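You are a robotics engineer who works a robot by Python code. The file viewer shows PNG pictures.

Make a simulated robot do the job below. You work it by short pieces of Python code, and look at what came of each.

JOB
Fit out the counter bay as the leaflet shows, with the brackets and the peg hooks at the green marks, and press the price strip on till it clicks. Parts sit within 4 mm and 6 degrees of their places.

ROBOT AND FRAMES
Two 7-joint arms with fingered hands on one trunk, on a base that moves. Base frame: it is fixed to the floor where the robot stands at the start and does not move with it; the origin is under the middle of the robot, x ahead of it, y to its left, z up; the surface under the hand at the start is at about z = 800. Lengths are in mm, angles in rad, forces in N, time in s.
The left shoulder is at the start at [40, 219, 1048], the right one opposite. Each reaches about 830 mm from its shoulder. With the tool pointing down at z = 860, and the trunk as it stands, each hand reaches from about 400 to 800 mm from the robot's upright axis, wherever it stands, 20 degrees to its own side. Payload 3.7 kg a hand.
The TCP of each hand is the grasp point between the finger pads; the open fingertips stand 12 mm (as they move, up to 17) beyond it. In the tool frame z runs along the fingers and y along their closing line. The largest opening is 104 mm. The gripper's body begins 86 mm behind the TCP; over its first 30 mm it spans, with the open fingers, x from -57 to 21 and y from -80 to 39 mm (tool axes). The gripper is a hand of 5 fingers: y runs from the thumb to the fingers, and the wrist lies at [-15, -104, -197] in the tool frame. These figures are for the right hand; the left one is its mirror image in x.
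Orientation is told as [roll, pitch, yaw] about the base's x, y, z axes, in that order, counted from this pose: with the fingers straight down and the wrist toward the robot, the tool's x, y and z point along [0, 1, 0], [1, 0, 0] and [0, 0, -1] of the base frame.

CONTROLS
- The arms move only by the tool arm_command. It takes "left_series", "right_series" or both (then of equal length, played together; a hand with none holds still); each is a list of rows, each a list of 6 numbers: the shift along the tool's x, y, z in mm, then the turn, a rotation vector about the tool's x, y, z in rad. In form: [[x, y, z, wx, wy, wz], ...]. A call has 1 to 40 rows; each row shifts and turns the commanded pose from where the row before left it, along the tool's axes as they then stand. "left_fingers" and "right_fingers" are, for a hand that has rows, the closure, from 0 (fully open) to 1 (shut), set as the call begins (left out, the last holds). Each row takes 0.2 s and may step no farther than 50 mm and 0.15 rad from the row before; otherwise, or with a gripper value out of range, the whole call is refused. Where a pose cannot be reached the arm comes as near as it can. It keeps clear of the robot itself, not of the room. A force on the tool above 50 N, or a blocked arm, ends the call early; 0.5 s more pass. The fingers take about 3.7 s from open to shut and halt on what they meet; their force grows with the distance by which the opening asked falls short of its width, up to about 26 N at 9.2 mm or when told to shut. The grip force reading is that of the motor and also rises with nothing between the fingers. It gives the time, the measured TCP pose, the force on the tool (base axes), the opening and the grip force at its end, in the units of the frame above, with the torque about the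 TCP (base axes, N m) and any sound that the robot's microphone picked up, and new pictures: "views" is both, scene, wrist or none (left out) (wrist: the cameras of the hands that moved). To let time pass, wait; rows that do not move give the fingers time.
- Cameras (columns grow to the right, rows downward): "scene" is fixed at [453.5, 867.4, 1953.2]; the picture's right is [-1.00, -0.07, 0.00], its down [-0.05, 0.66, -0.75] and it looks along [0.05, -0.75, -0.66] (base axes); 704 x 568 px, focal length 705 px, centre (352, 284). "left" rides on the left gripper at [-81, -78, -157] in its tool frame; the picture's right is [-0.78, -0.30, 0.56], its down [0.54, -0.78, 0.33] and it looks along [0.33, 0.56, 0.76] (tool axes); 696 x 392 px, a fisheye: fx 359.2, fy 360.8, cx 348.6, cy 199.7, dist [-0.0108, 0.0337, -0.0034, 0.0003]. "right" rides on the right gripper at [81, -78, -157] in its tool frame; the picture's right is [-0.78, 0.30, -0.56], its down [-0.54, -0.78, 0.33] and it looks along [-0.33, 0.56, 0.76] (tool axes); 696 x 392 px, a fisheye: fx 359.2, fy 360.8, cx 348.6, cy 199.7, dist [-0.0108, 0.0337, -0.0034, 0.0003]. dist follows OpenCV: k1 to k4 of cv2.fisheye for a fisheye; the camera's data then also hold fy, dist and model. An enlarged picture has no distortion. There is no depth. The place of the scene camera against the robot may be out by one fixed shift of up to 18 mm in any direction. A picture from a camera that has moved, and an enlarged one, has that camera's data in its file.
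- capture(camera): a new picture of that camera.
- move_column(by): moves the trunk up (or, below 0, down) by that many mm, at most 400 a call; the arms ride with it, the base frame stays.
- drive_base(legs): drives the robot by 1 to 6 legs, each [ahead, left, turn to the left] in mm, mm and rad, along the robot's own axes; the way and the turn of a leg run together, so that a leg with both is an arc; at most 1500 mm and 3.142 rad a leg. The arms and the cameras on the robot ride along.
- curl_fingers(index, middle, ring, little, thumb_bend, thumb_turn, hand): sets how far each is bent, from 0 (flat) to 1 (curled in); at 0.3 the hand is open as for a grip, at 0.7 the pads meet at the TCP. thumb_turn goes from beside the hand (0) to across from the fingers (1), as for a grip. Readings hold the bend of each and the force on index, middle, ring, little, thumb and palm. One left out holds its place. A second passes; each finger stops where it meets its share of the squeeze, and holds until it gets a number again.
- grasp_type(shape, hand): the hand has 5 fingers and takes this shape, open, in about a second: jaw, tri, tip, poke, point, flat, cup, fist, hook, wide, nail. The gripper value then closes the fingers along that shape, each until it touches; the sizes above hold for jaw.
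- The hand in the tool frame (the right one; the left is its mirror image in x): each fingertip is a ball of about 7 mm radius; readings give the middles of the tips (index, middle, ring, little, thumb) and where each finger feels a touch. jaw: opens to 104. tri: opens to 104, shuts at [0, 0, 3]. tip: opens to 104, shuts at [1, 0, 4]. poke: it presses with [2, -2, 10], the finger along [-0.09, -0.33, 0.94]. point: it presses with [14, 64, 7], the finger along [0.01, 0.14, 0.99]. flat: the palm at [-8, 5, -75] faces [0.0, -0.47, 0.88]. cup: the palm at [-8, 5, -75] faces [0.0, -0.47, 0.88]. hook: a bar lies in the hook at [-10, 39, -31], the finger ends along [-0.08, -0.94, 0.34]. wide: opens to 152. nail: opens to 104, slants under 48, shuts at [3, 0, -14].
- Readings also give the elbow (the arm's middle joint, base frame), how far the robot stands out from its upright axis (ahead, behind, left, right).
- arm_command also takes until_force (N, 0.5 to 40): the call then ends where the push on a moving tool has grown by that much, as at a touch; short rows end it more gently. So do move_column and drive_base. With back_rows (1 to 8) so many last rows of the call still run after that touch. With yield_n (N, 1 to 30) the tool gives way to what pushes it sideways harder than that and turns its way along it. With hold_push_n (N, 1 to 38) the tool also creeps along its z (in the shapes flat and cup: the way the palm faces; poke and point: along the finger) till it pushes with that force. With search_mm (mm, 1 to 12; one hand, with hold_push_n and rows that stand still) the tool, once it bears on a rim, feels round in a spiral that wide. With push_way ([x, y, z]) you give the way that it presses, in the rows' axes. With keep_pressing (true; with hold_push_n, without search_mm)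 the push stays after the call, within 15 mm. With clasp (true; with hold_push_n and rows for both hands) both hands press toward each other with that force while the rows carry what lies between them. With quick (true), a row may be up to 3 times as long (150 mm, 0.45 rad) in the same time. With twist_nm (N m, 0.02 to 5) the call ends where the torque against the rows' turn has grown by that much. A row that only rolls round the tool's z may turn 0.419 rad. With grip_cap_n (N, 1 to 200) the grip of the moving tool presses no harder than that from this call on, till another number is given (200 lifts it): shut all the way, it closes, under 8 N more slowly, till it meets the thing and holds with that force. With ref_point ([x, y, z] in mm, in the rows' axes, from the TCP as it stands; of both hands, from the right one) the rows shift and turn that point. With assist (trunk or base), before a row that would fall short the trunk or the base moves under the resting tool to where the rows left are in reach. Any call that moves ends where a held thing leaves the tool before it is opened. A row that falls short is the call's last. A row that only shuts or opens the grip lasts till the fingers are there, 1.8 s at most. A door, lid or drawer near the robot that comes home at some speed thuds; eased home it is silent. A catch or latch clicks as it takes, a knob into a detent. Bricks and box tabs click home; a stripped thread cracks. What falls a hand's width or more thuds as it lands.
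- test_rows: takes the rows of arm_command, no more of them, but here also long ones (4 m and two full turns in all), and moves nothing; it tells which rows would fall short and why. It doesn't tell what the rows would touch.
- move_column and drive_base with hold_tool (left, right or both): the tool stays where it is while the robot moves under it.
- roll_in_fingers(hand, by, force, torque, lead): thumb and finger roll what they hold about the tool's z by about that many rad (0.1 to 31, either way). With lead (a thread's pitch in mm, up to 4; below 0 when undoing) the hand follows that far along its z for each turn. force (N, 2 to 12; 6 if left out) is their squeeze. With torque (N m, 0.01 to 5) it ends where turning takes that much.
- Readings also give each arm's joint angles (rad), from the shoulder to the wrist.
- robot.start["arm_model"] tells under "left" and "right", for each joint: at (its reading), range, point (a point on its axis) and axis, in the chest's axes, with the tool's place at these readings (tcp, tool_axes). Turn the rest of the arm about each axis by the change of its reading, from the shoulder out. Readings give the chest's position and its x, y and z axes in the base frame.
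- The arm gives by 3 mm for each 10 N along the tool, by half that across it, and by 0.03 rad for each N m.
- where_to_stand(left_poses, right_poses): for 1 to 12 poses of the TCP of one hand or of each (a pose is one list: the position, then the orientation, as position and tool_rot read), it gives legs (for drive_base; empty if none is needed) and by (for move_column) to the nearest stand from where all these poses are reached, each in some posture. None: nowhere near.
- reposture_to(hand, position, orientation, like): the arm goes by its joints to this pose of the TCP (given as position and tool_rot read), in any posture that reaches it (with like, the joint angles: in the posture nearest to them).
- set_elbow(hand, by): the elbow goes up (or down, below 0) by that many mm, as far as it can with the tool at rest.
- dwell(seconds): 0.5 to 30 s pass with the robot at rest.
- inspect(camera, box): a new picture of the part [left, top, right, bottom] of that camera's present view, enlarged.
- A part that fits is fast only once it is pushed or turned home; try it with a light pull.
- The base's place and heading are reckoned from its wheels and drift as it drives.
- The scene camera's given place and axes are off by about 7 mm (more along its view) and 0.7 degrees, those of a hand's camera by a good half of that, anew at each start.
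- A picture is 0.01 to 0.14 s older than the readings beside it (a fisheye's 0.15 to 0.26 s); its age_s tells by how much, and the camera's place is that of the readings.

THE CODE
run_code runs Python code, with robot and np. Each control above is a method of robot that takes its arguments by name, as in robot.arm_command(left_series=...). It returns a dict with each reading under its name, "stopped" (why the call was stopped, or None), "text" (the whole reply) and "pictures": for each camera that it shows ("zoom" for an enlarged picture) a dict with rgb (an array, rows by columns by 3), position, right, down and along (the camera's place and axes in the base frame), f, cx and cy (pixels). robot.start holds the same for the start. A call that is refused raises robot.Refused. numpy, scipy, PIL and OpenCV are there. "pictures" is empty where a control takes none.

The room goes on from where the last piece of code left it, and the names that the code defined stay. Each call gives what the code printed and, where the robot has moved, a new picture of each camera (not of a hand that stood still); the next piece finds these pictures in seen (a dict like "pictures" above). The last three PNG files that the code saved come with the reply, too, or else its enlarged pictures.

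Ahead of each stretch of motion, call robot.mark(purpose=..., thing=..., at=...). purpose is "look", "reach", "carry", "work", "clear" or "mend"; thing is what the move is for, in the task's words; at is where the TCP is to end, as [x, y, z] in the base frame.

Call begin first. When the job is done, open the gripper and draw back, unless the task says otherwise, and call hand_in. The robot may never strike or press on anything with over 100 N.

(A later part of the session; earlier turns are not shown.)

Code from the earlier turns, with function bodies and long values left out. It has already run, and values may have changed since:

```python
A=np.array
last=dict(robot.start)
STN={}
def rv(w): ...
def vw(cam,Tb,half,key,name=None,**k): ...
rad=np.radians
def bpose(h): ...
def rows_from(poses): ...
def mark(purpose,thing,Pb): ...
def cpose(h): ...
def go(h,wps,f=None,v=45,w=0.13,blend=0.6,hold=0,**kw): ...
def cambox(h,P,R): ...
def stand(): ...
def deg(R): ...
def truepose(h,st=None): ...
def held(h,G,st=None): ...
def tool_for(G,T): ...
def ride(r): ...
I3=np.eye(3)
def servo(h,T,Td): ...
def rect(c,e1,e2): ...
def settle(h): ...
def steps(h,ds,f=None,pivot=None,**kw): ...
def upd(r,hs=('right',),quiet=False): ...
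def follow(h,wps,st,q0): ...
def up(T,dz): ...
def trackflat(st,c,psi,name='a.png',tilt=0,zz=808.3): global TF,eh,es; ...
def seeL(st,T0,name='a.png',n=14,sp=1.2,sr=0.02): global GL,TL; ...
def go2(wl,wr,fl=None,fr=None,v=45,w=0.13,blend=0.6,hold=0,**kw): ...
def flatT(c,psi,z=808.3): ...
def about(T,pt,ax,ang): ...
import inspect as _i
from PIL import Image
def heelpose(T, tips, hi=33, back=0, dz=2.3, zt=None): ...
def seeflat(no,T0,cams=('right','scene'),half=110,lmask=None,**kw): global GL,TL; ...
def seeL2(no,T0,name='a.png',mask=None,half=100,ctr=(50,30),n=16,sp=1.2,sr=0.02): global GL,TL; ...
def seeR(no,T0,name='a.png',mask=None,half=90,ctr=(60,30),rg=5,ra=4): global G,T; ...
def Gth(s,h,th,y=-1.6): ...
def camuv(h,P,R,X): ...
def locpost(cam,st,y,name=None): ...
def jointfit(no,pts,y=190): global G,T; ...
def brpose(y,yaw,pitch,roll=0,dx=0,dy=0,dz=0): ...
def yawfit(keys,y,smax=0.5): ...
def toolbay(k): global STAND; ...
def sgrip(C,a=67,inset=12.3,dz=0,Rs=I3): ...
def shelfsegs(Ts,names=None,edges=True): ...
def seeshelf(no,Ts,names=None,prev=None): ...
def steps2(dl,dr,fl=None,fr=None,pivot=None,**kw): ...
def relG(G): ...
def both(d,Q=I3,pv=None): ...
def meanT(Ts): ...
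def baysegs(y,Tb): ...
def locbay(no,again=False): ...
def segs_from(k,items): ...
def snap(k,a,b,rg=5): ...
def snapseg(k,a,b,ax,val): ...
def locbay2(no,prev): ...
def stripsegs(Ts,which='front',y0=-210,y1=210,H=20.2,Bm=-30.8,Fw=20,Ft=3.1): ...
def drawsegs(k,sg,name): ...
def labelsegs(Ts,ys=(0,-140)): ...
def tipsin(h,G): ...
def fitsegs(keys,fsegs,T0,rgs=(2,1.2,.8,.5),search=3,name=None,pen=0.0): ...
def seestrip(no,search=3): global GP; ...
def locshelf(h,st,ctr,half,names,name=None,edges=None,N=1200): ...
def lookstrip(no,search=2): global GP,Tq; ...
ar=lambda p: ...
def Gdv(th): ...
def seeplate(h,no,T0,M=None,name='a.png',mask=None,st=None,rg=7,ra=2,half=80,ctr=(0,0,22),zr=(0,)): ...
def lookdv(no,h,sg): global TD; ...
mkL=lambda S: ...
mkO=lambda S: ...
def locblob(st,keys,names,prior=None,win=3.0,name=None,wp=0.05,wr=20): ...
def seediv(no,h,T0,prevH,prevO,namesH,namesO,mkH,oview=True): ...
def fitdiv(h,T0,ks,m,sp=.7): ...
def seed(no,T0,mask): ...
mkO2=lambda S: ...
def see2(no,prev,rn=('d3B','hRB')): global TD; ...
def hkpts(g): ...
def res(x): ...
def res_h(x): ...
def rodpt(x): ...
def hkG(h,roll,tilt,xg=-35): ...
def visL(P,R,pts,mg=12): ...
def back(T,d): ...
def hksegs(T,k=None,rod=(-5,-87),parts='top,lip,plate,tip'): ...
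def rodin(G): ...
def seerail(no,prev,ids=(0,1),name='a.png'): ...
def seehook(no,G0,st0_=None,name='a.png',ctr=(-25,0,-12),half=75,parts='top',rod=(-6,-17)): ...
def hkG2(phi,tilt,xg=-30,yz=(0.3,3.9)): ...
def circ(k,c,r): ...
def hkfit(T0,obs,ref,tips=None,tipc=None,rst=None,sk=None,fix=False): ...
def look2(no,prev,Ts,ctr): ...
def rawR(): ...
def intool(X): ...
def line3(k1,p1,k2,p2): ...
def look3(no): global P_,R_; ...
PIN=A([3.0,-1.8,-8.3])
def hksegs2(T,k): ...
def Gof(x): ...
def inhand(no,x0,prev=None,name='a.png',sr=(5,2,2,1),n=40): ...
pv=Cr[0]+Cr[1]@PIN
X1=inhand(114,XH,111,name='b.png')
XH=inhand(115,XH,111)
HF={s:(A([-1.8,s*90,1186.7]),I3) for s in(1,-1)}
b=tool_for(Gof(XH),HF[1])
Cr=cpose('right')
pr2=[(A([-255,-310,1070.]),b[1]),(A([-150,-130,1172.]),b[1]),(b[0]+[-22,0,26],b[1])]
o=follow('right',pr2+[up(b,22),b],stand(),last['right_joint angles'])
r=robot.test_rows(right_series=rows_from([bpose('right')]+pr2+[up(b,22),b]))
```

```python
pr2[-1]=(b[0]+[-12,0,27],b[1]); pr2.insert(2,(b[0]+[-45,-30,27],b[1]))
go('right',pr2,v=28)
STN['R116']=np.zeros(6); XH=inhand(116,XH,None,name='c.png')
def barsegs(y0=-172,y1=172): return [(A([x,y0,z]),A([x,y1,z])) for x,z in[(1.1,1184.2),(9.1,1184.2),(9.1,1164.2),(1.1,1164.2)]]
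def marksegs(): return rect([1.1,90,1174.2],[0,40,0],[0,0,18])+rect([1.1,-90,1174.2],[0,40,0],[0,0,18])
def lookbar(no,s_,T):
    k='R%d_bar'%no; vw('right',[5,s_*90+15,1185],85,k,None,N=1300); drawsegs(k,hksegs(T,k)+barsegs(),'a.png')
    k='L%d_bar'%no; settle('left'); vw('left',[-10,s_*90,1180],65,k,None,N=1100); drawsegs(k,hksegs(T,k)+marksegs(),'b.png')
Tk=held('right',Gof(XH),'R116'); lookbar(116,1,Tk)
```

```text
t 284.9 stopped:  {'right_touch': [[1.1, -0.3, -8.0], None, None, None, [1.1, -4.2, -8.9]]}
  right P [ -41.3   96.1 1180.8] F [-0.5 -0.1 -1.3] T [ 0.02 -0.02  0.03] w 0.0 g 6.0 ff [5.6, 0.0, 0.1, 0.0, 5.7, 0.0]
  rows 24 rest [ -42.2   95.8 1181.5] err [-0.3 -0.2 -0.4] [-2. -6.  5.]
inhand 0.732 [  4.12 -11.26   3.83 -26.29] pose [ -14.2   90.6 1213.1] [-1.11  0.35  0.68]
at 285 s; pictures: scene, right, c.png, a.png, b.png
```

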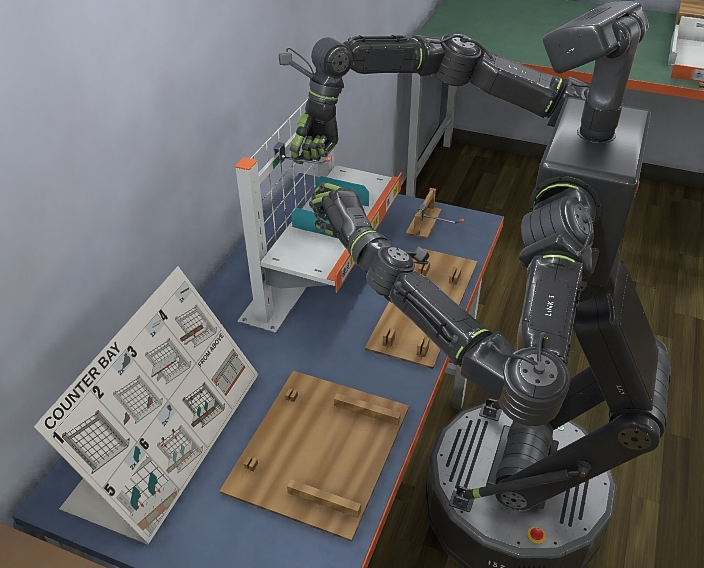

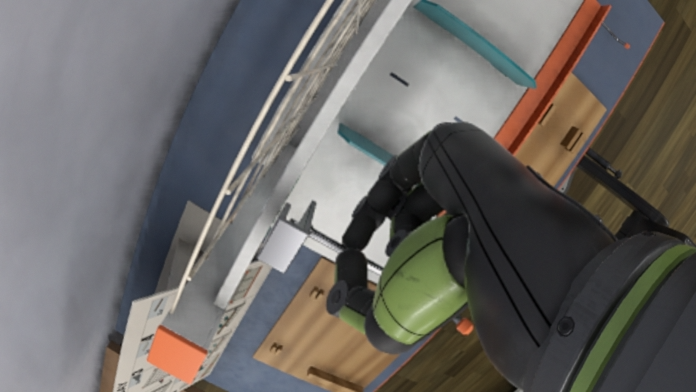

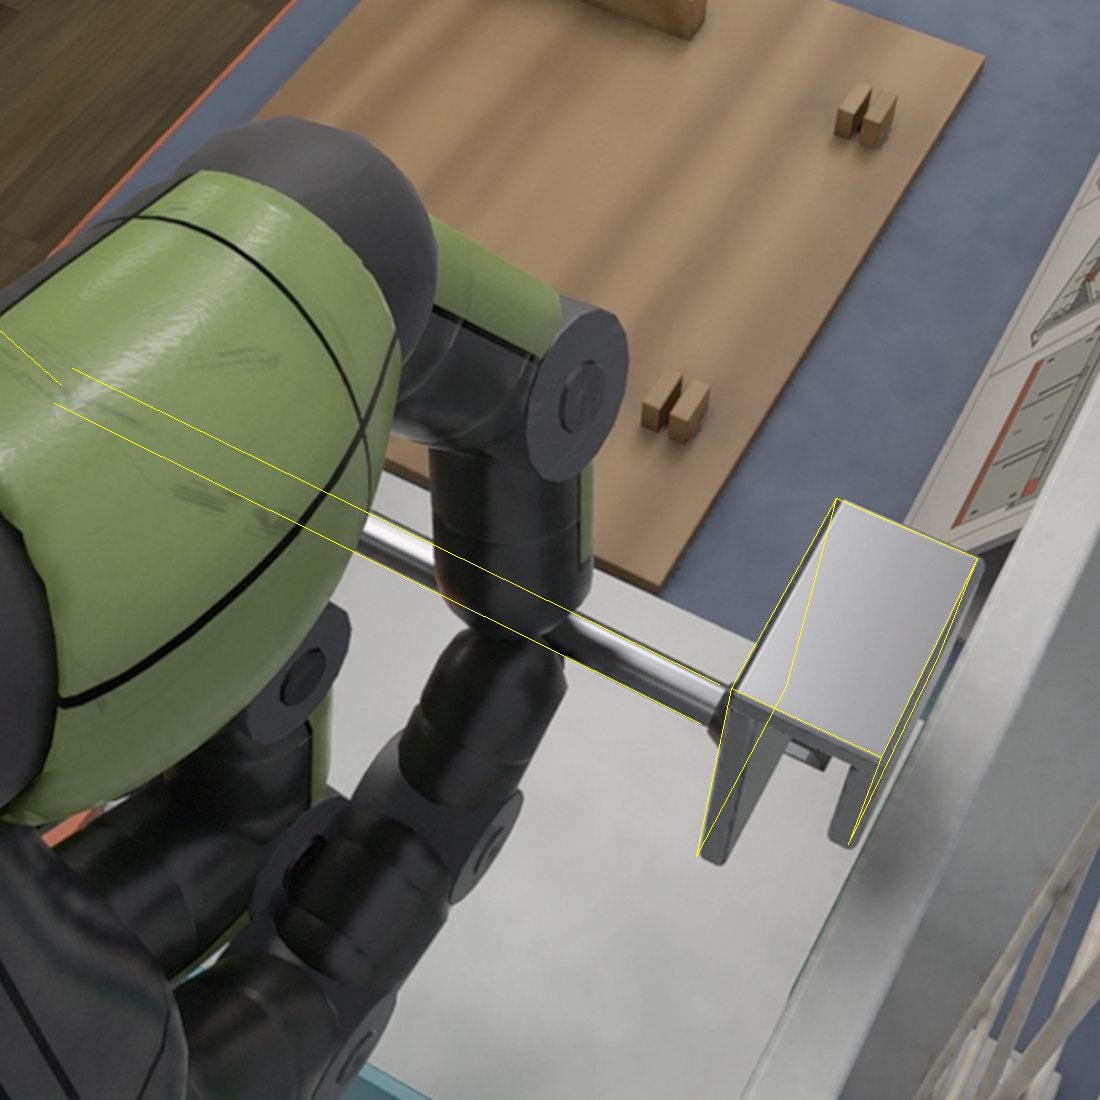

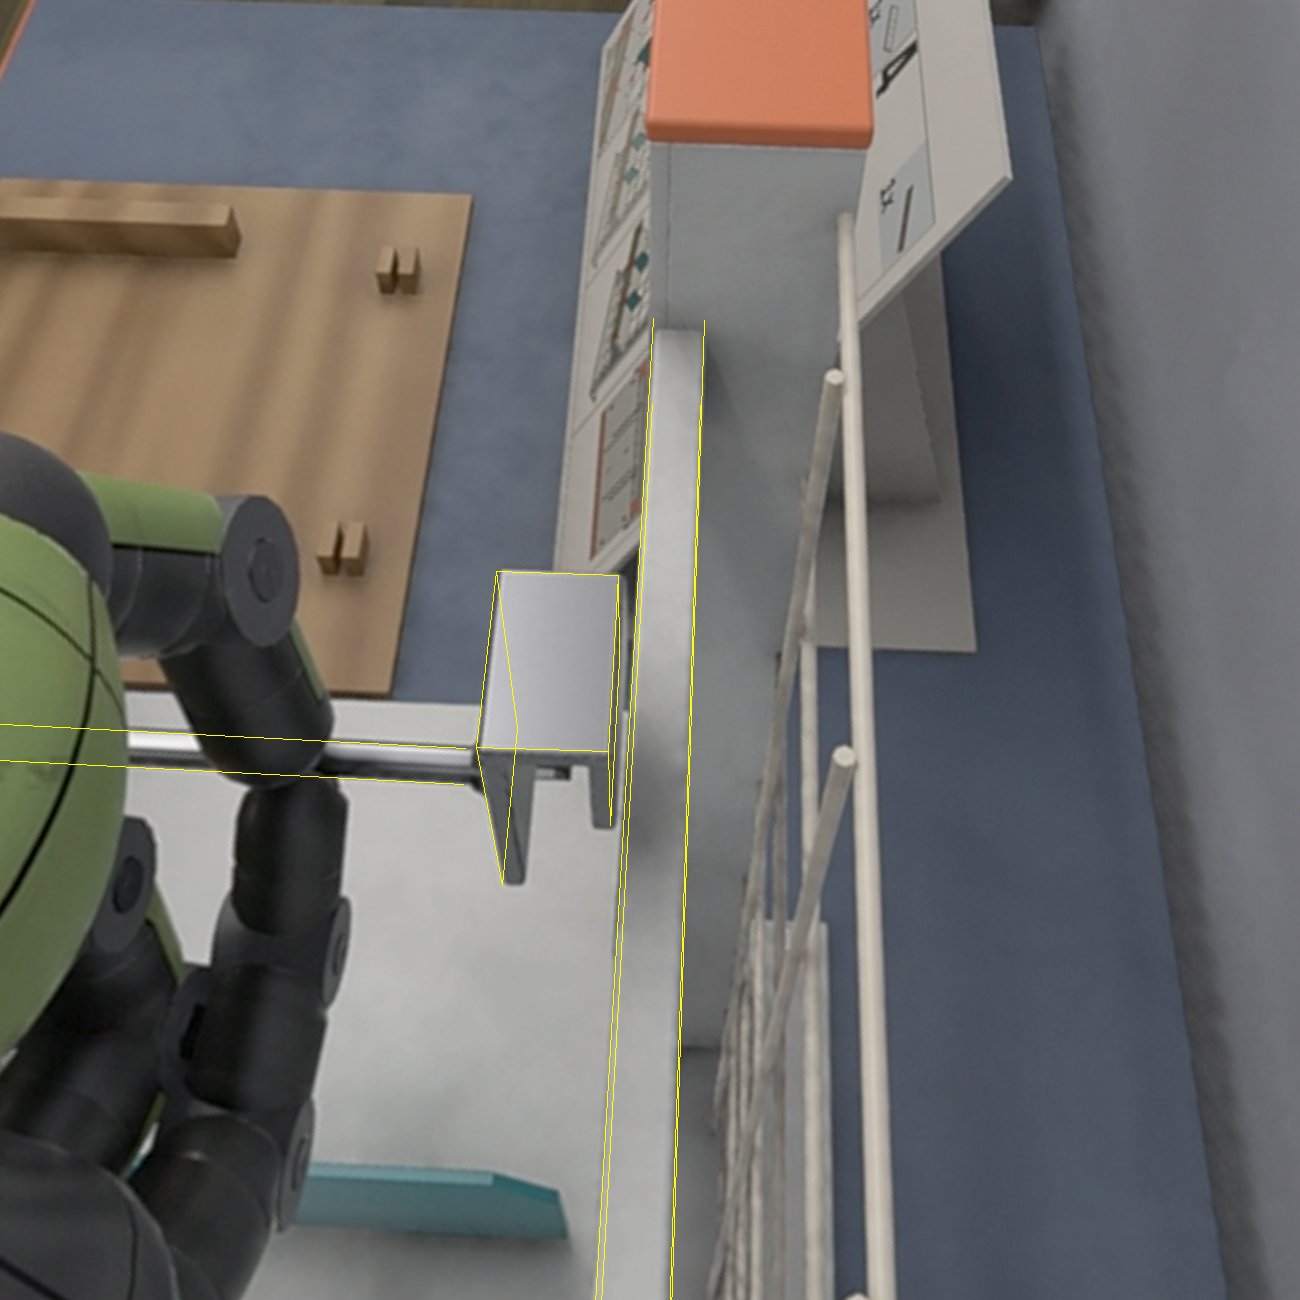

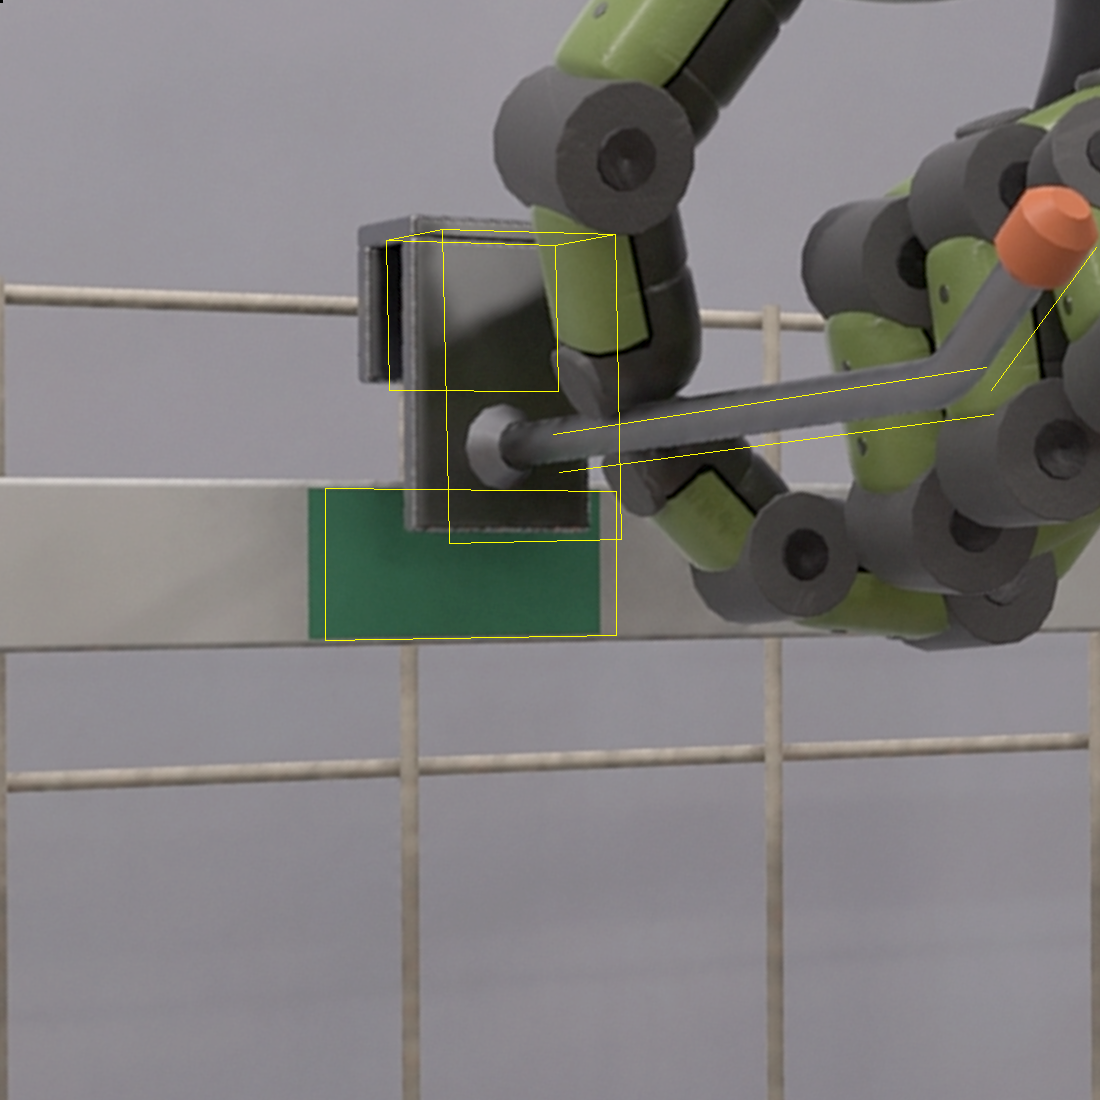

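```python
Tn=(A([-14.0,92.7,1214.5]),rv(rad(A([-1.2,0.1,0.5])))); Wg=servo('right',Tn,(A([-2.3,90,1206.5]),I3))
mark('work','peg hook',Wg[0]-[0,0,20])
go('right',[Wg],v=4,until_force=2)
STN['R117']=np.zeros(6); XH=inhand(117,XH,None,name='c.png'); Tk=held('right',Gof(XH),'R117'); lookbar(117,1,Tk)
```

```text
t 286.5 stopped:  {'right_touch': [[-0.3, -0.5, -7.6], None, None, None, [1.1, -4.1, -8.6]]}
  right P [ -29.3   94.1 1174.2] F [-1.  -0.8  0.4] T [-0.    0.01  0.01] w 0.0 g 6.1 ff [5.6, 0.1, 0.0, 0.1, 5.7, 0.0]
  rows 6 rest [ -31.5   95.8 1172.5] err [-1.4  1.5 -1.4] [-3. -6.  5.]
inhand 0.752 [  4.27 -10.72   3.58 -26.51] pose [  -3.6   89.5 1204.3] [ 0.14 -0.29 -0.16]
at 287 s; pictures: scene, right, c.png, a.png, b.png
```

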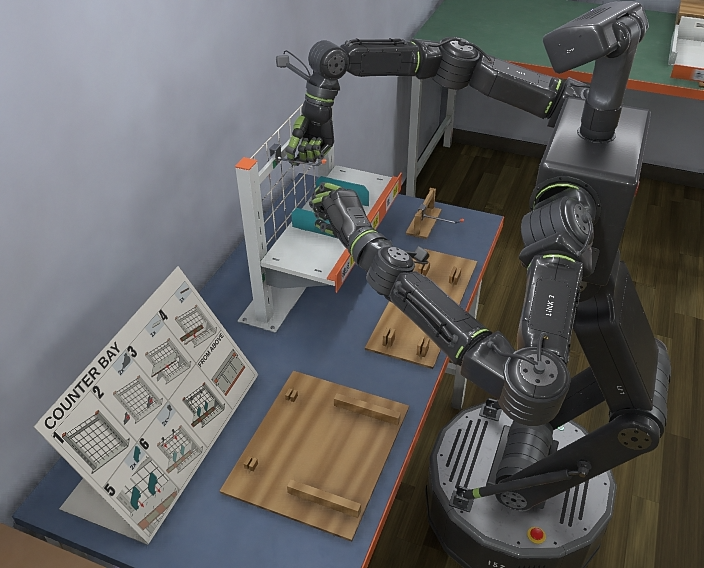

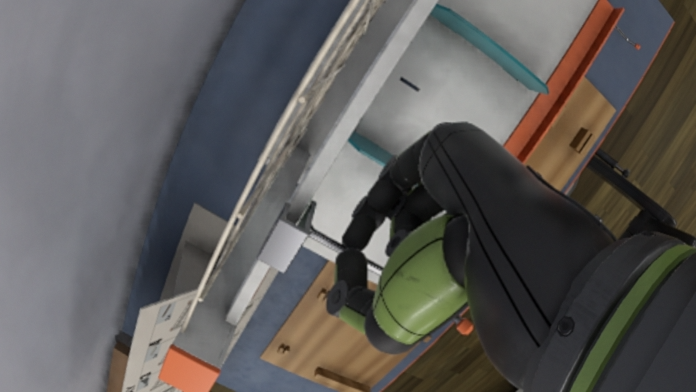

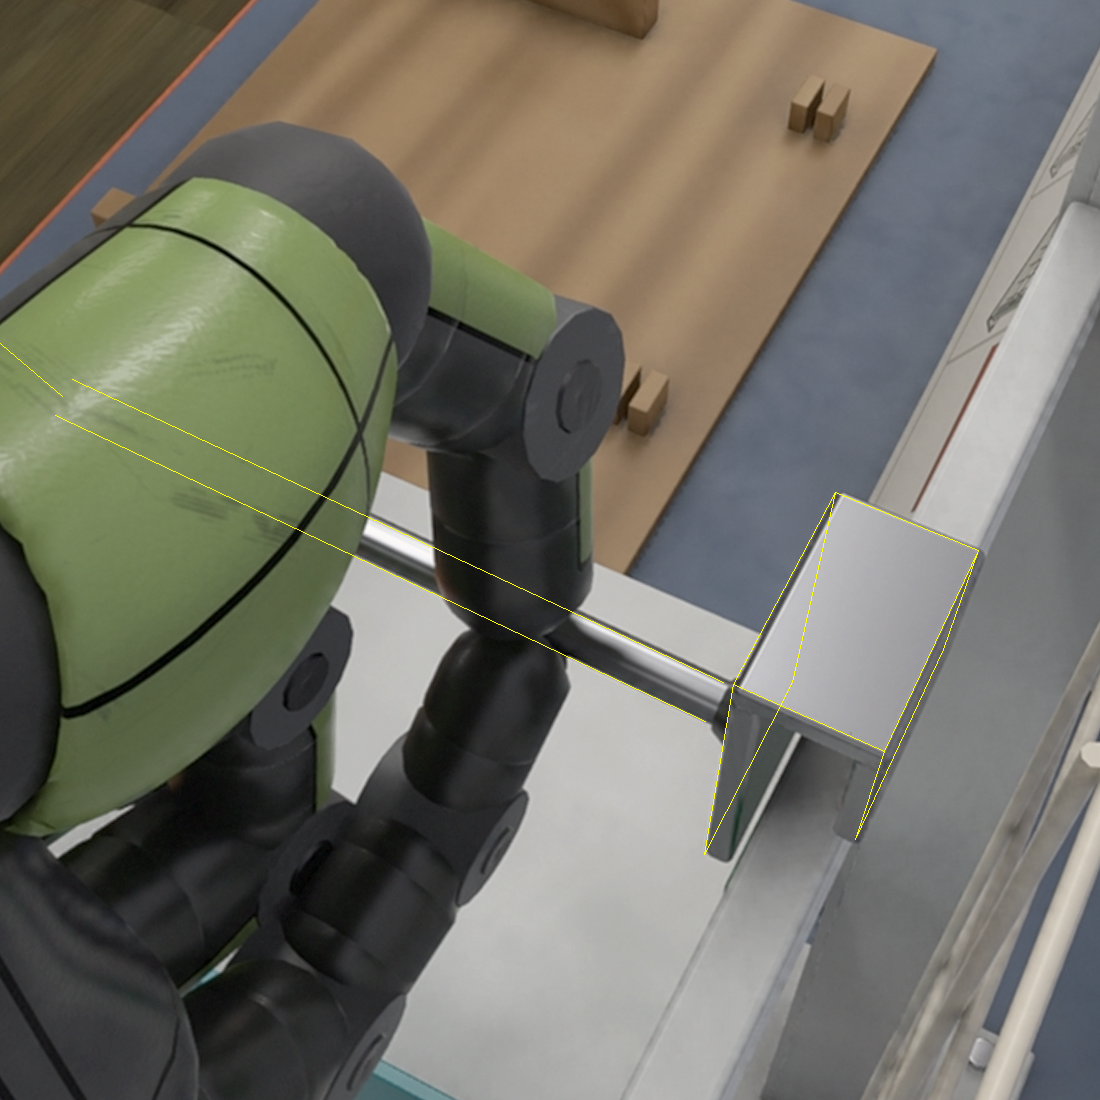

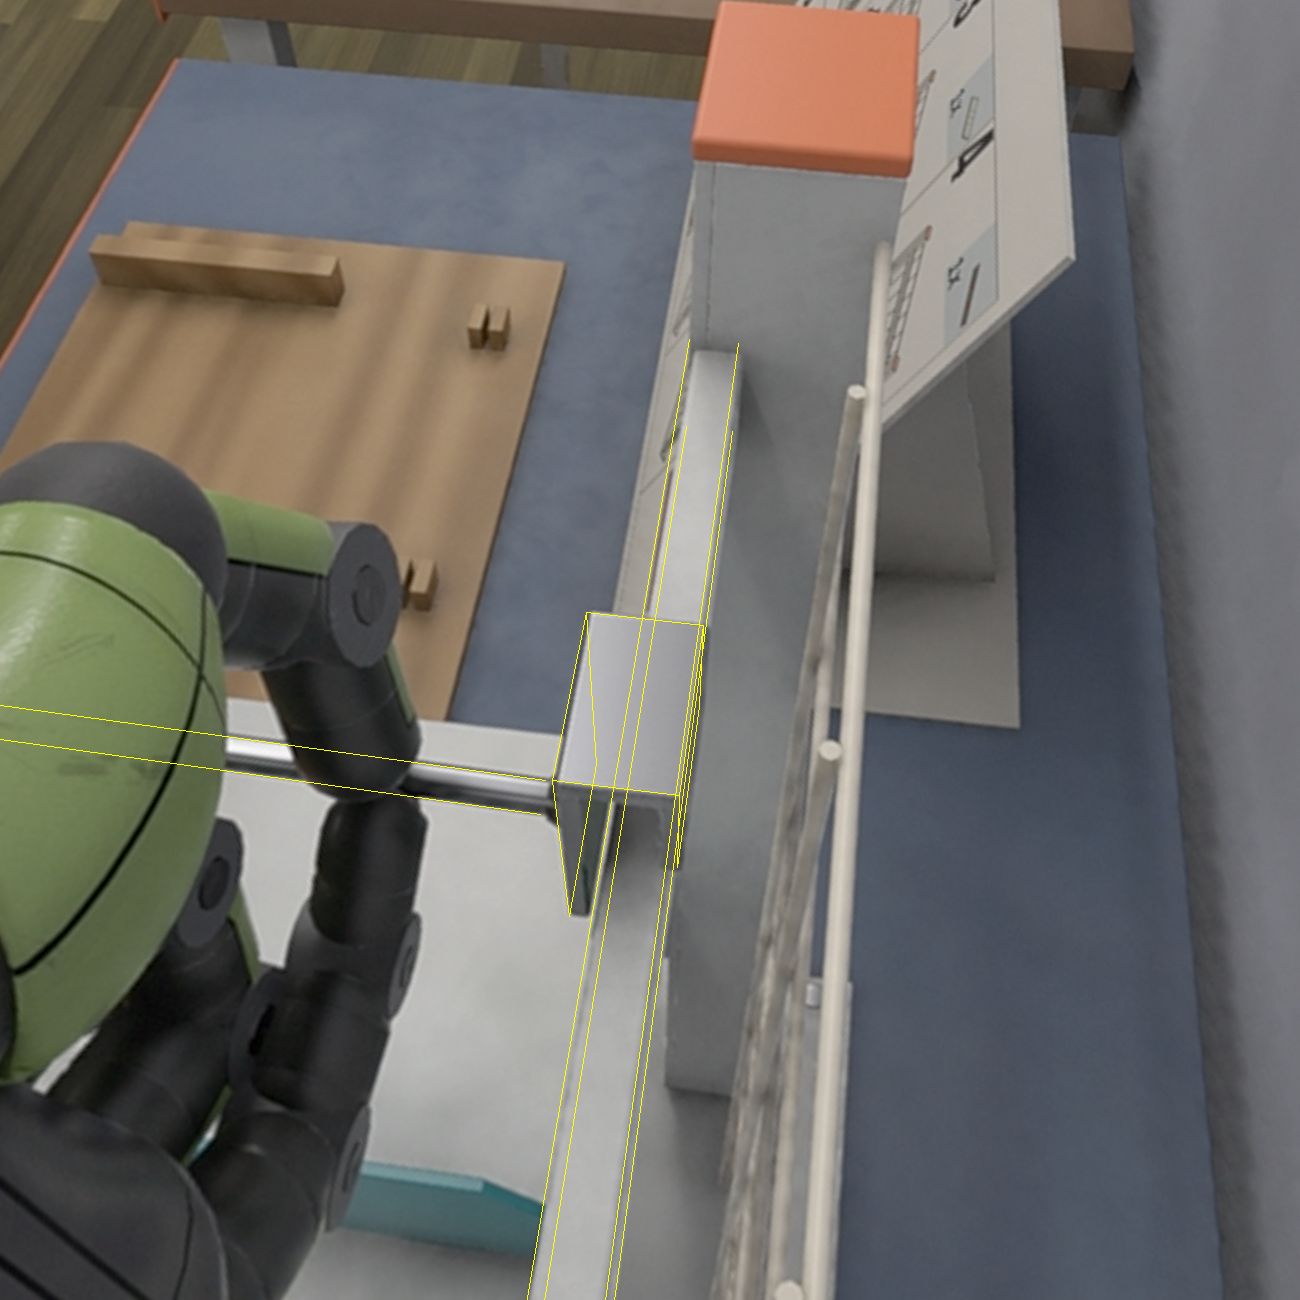

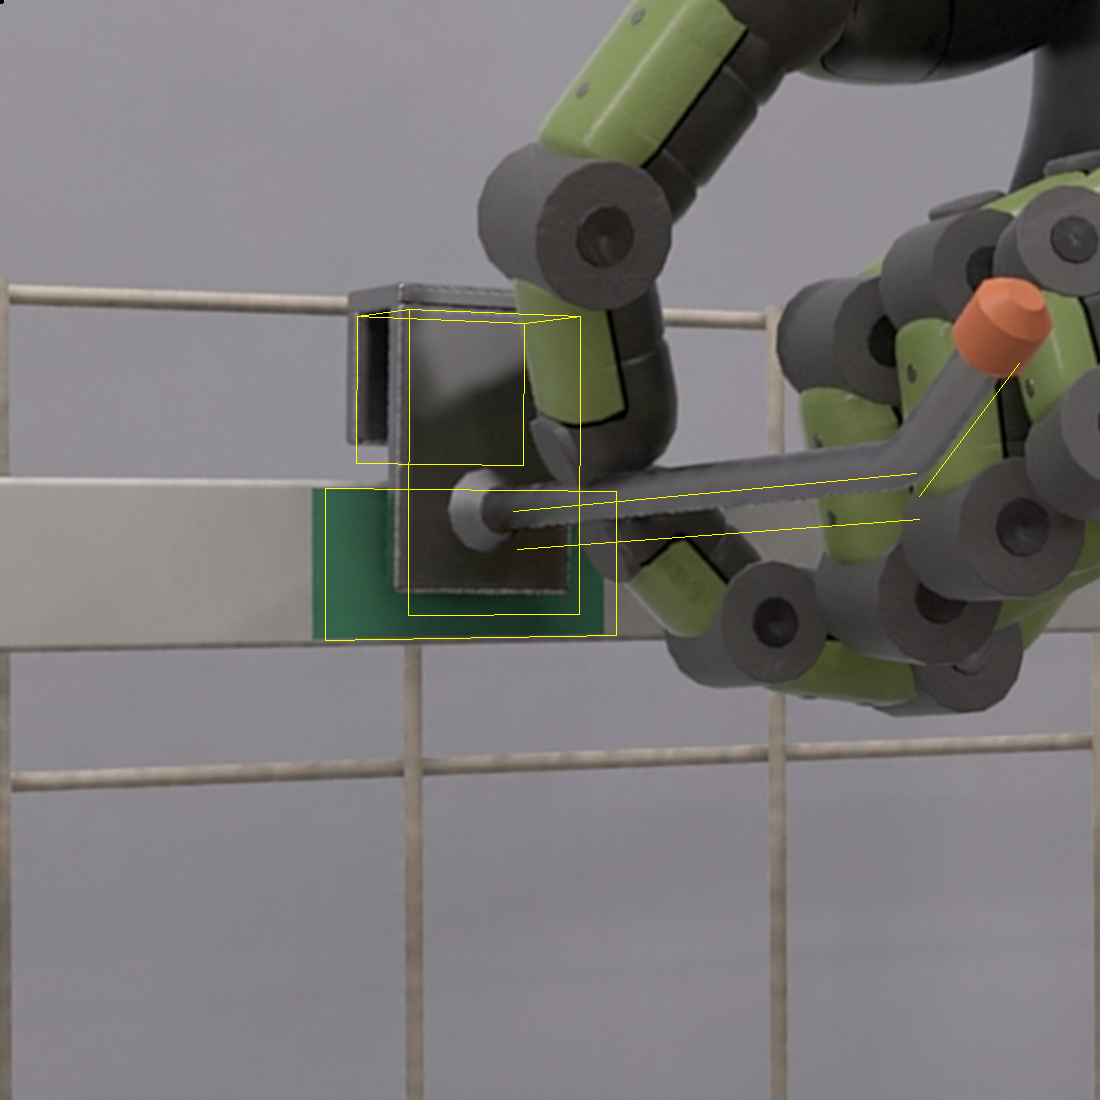

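```python
steps('right',[[1.0,0,-0.7],[0.9,0,-0.7],[0.8,0,-0.6]],until_force=2)
def close_(no,s_):
    global Tk
    settle('right'); st='R%d'%no; STN[st]=np.zeros(6); Tk=held('right',Gof(XH),st); print(Tk[0].round(1))
    v_=vw('right',[4,s_*90-8,1185],30,st+'_bar',None,N=900); Image.fromarray((255*(v_['rgb']/255.)**0.8).astype(np.uint8)).save('a.png')
    vw('left',[-10,s_*90,1180],50,'L%d_bar'%no,'b.png',N=900); vw('scene',[-10,s_*90,1185],45,'S%d_bar'%no,'c.png',N=900)
close_(118,1)
```

```text
t 287.5 stopped:  {'right_touch': [[1.7, 0.6, -7.4], None, None, None, [1.4, -3.6, -9.0]]}
  right P [ -28.9   96.2 1173.2] F [-0.8 -0.6 -1.2] T [0.02 0.05 0.  ] w 0.0 g 6.1 ff [5.6, 0.0, 0.0, 0.0, 5.7, 0.0]
  rest [ -28.7   97.2 1173.2] cmd [ -27.4   94.2 1171.9]
[  -0.8   90.9 1205. ]
at 288 s; pictures: scene, a.png, b.png, c.png
```

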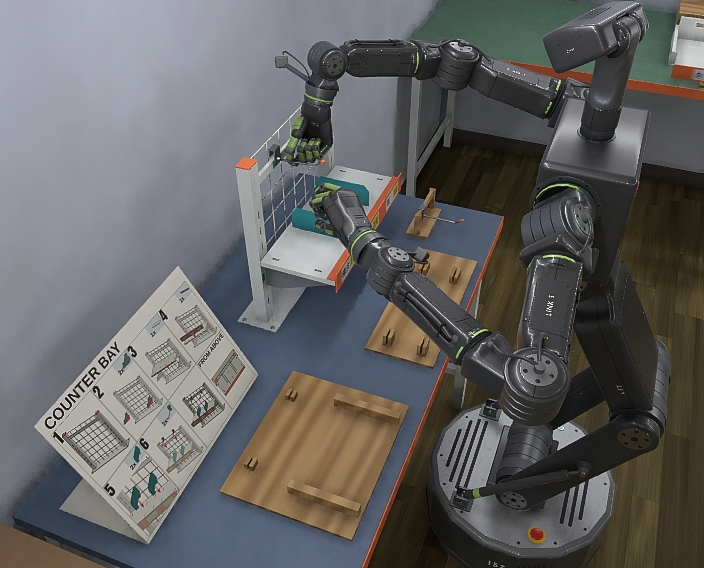

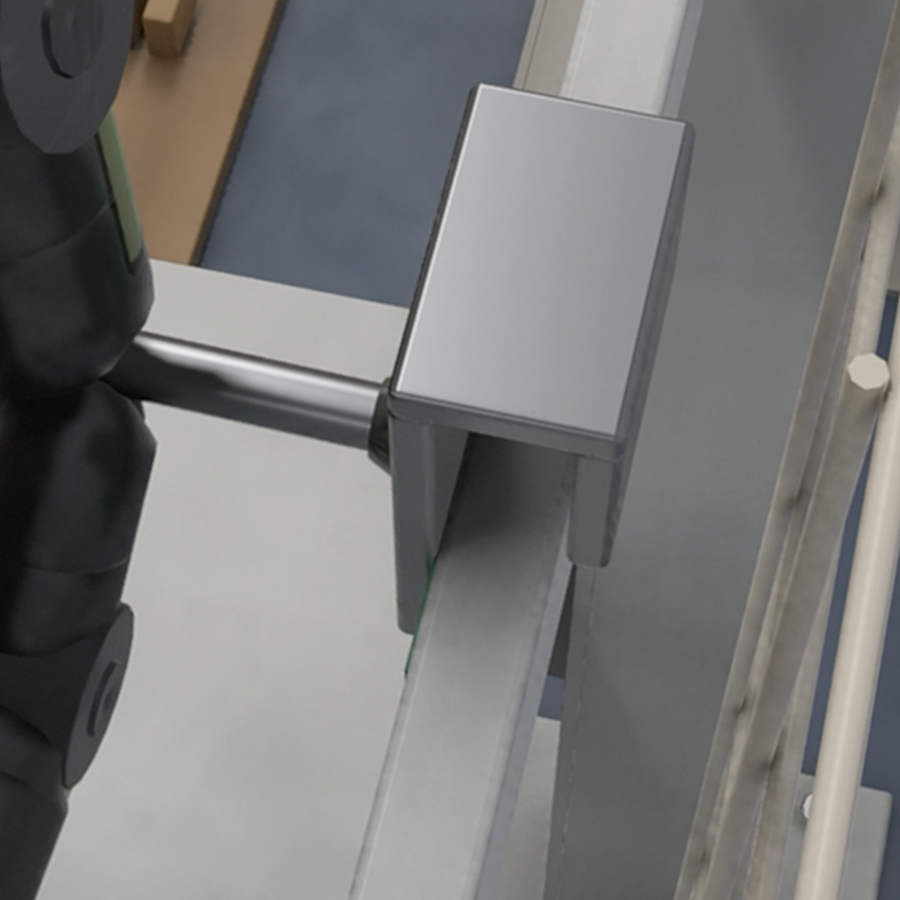

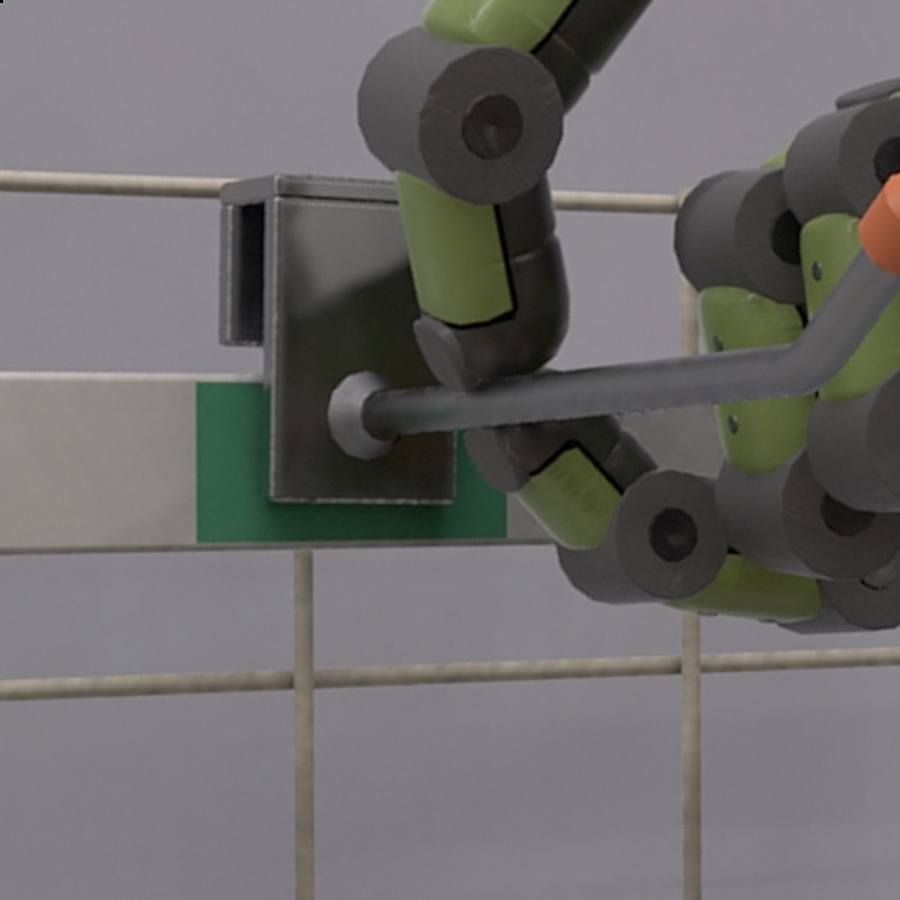

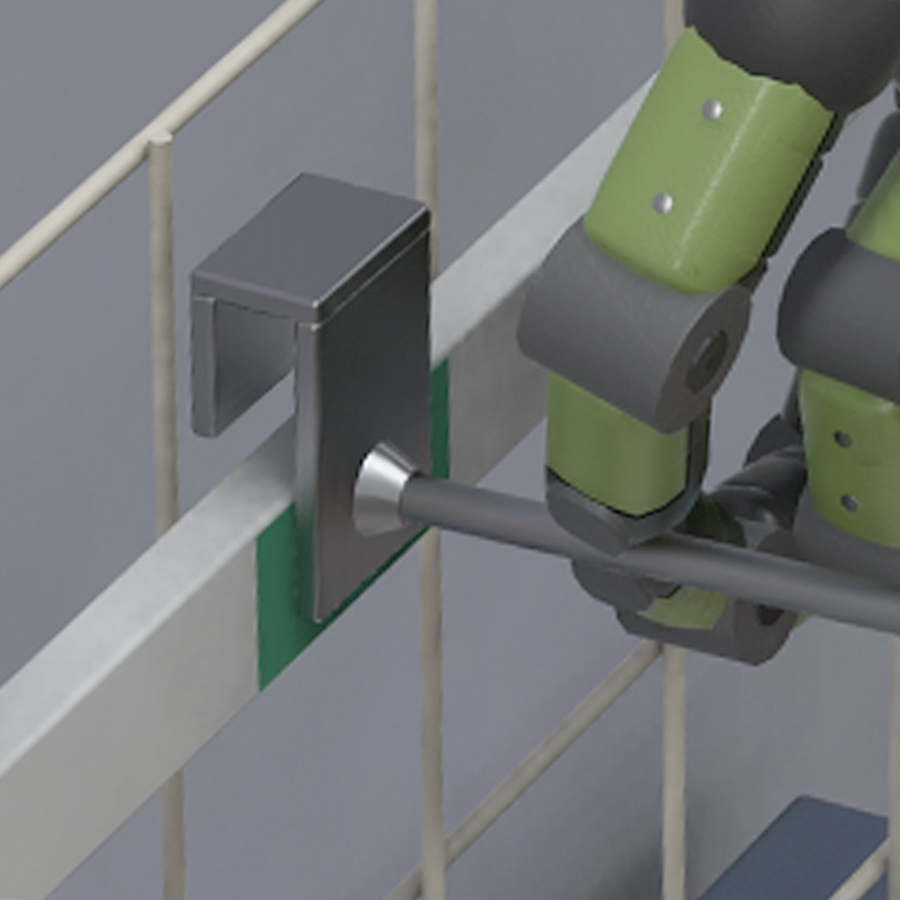

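```python
steps('right',[[0,0,-2]]*2+[[-0.1,0,-2.5]]*3,until_force=2.5); close_(119,1)
```

```text
t 288.8 stopped:  {'right_touch': [[-0.3, -0.3, -8.4], None, None, None, [1.2, -3.6, -10.2]]}
  right P [ -28.    95.1 1161.3] F [-0.8  0.2 -0.3] T [-0.01 -0.   -0.01] w 0.0 g 6.1 ff [5.6, 0.0, 0.1, 0.1, 5.7, 0.0]
  rest [ -29.9   95.8 1161.7] cmd [ -27.7   94.2 1160.4]
[  -2.    89.5 1193.5]
at 289 s; pictures: scene, right, a.png, b.png, c.png
```

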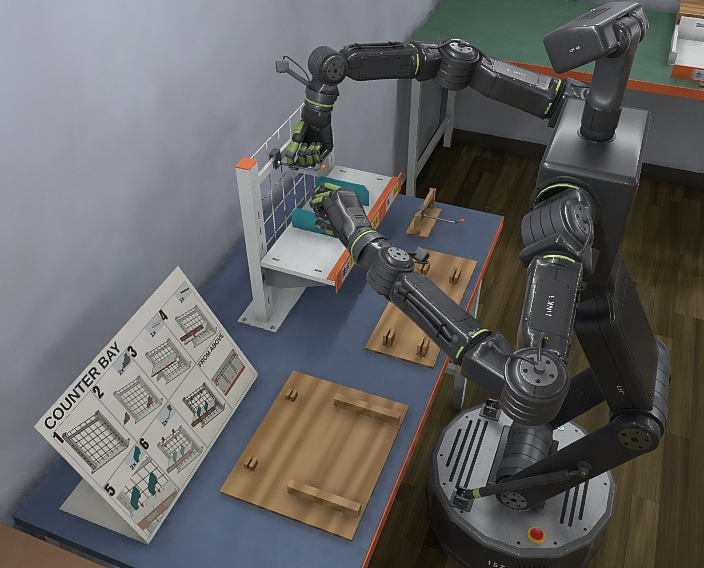

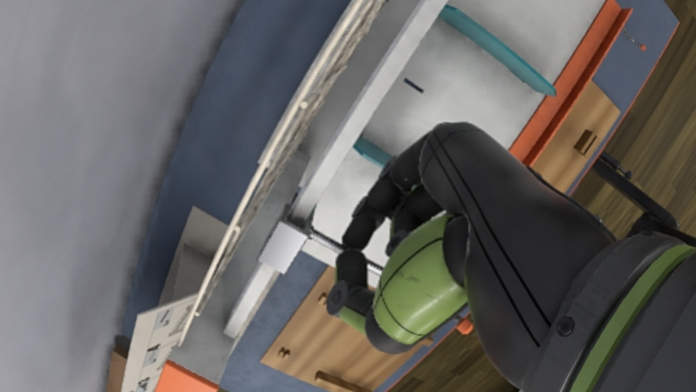

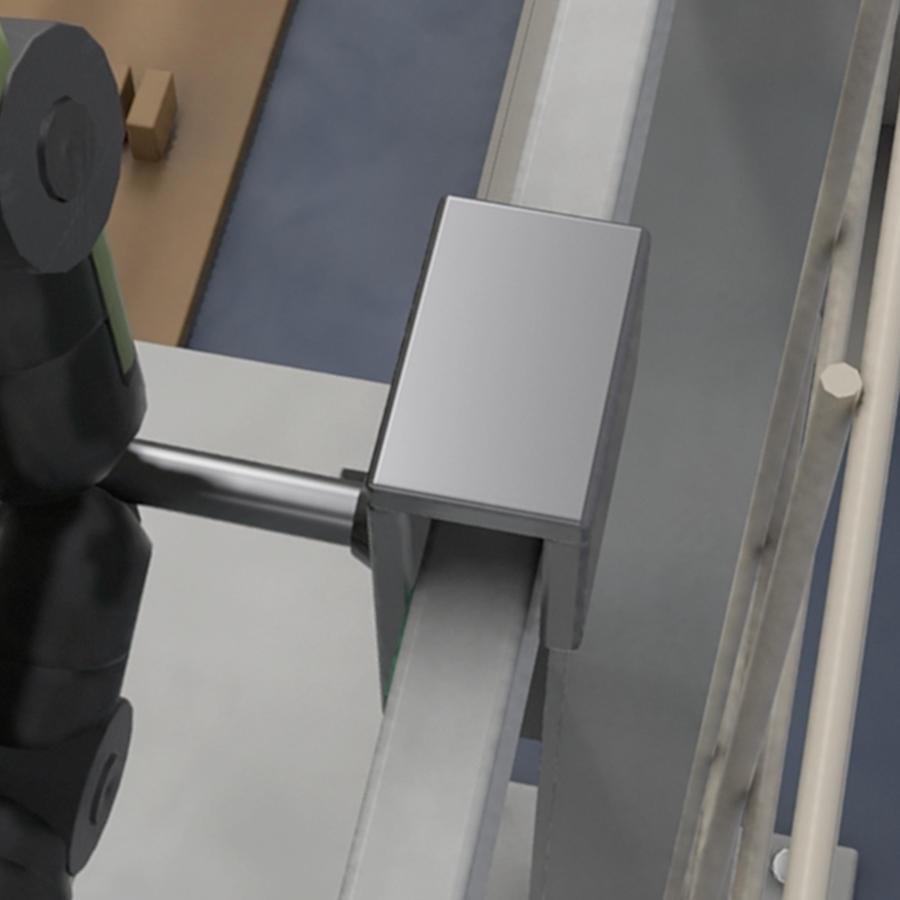

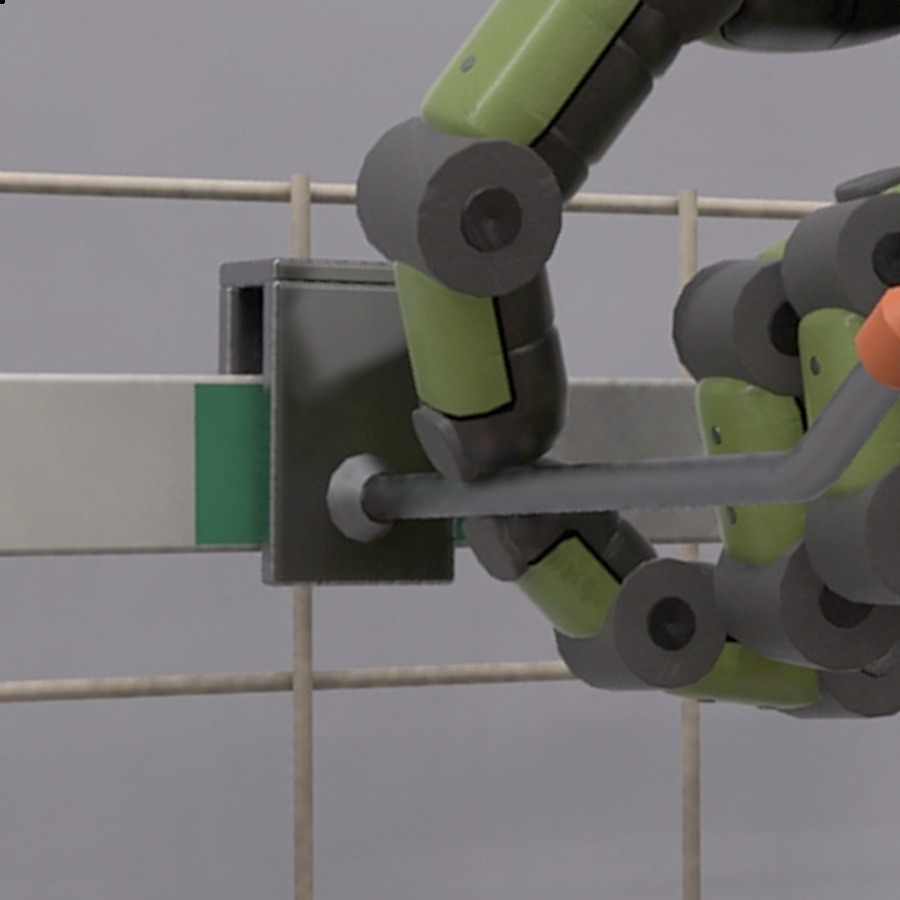

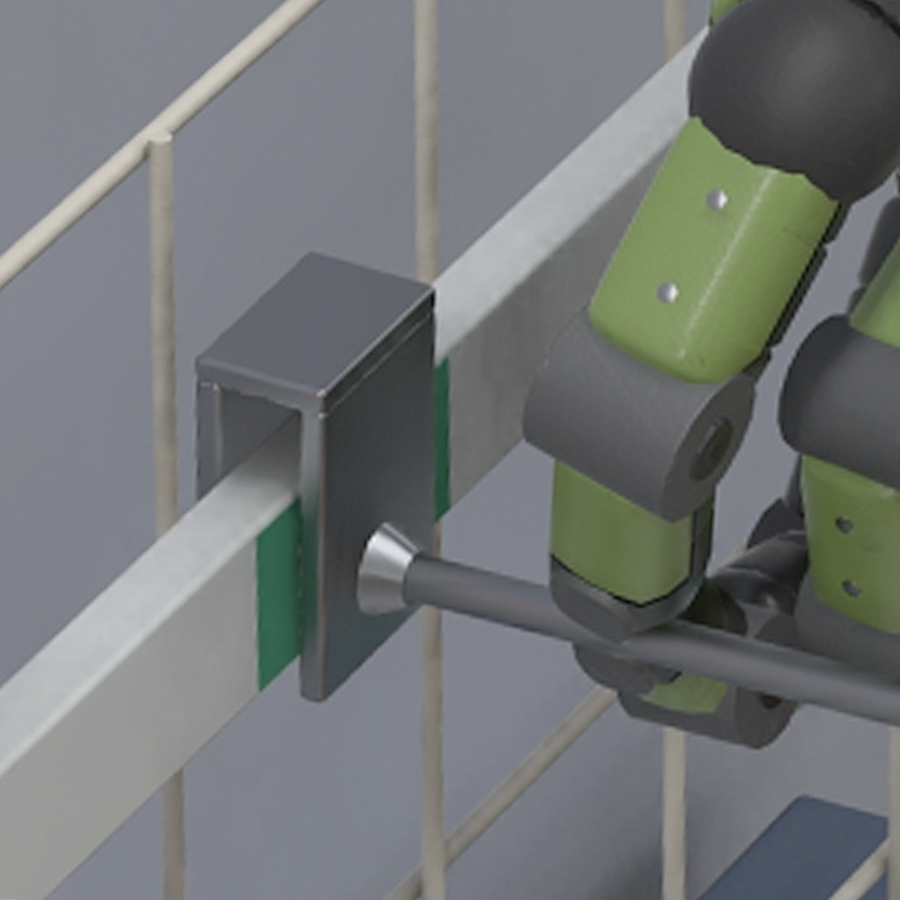

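```python
steps('right',[[-0.1,0.1,-2.5]]*3+[[-0.1,0,-1.5]]*3,until_force=2.5); close_(120,1)
```

```text
t 290.6 stopped: stopped in row 6 (right hand): the force on the tool changed by as much as was asked; the commanded pose now l {'right_touch': [[-0.5, -0.6, -7.6], None, None, None, [1.7, -4.5, -9.9]]}
  right P [ -27.7   95.1 1152.1] F [-0.4 -0.4 -0.3] T [-0.02  0.02 -0.01] w 0.0 g 5.9 ff [6.1, 0.1, 0.1, 0.0, 6.2, 0.0]
  rest [ -30.1   95.7 1152.3] cmd [ -28.    94.5 1152.2]
[  -2.2   89.5 1184.2]
at 291 s; pictures: scene, right, a.png, b.png, c.png
```

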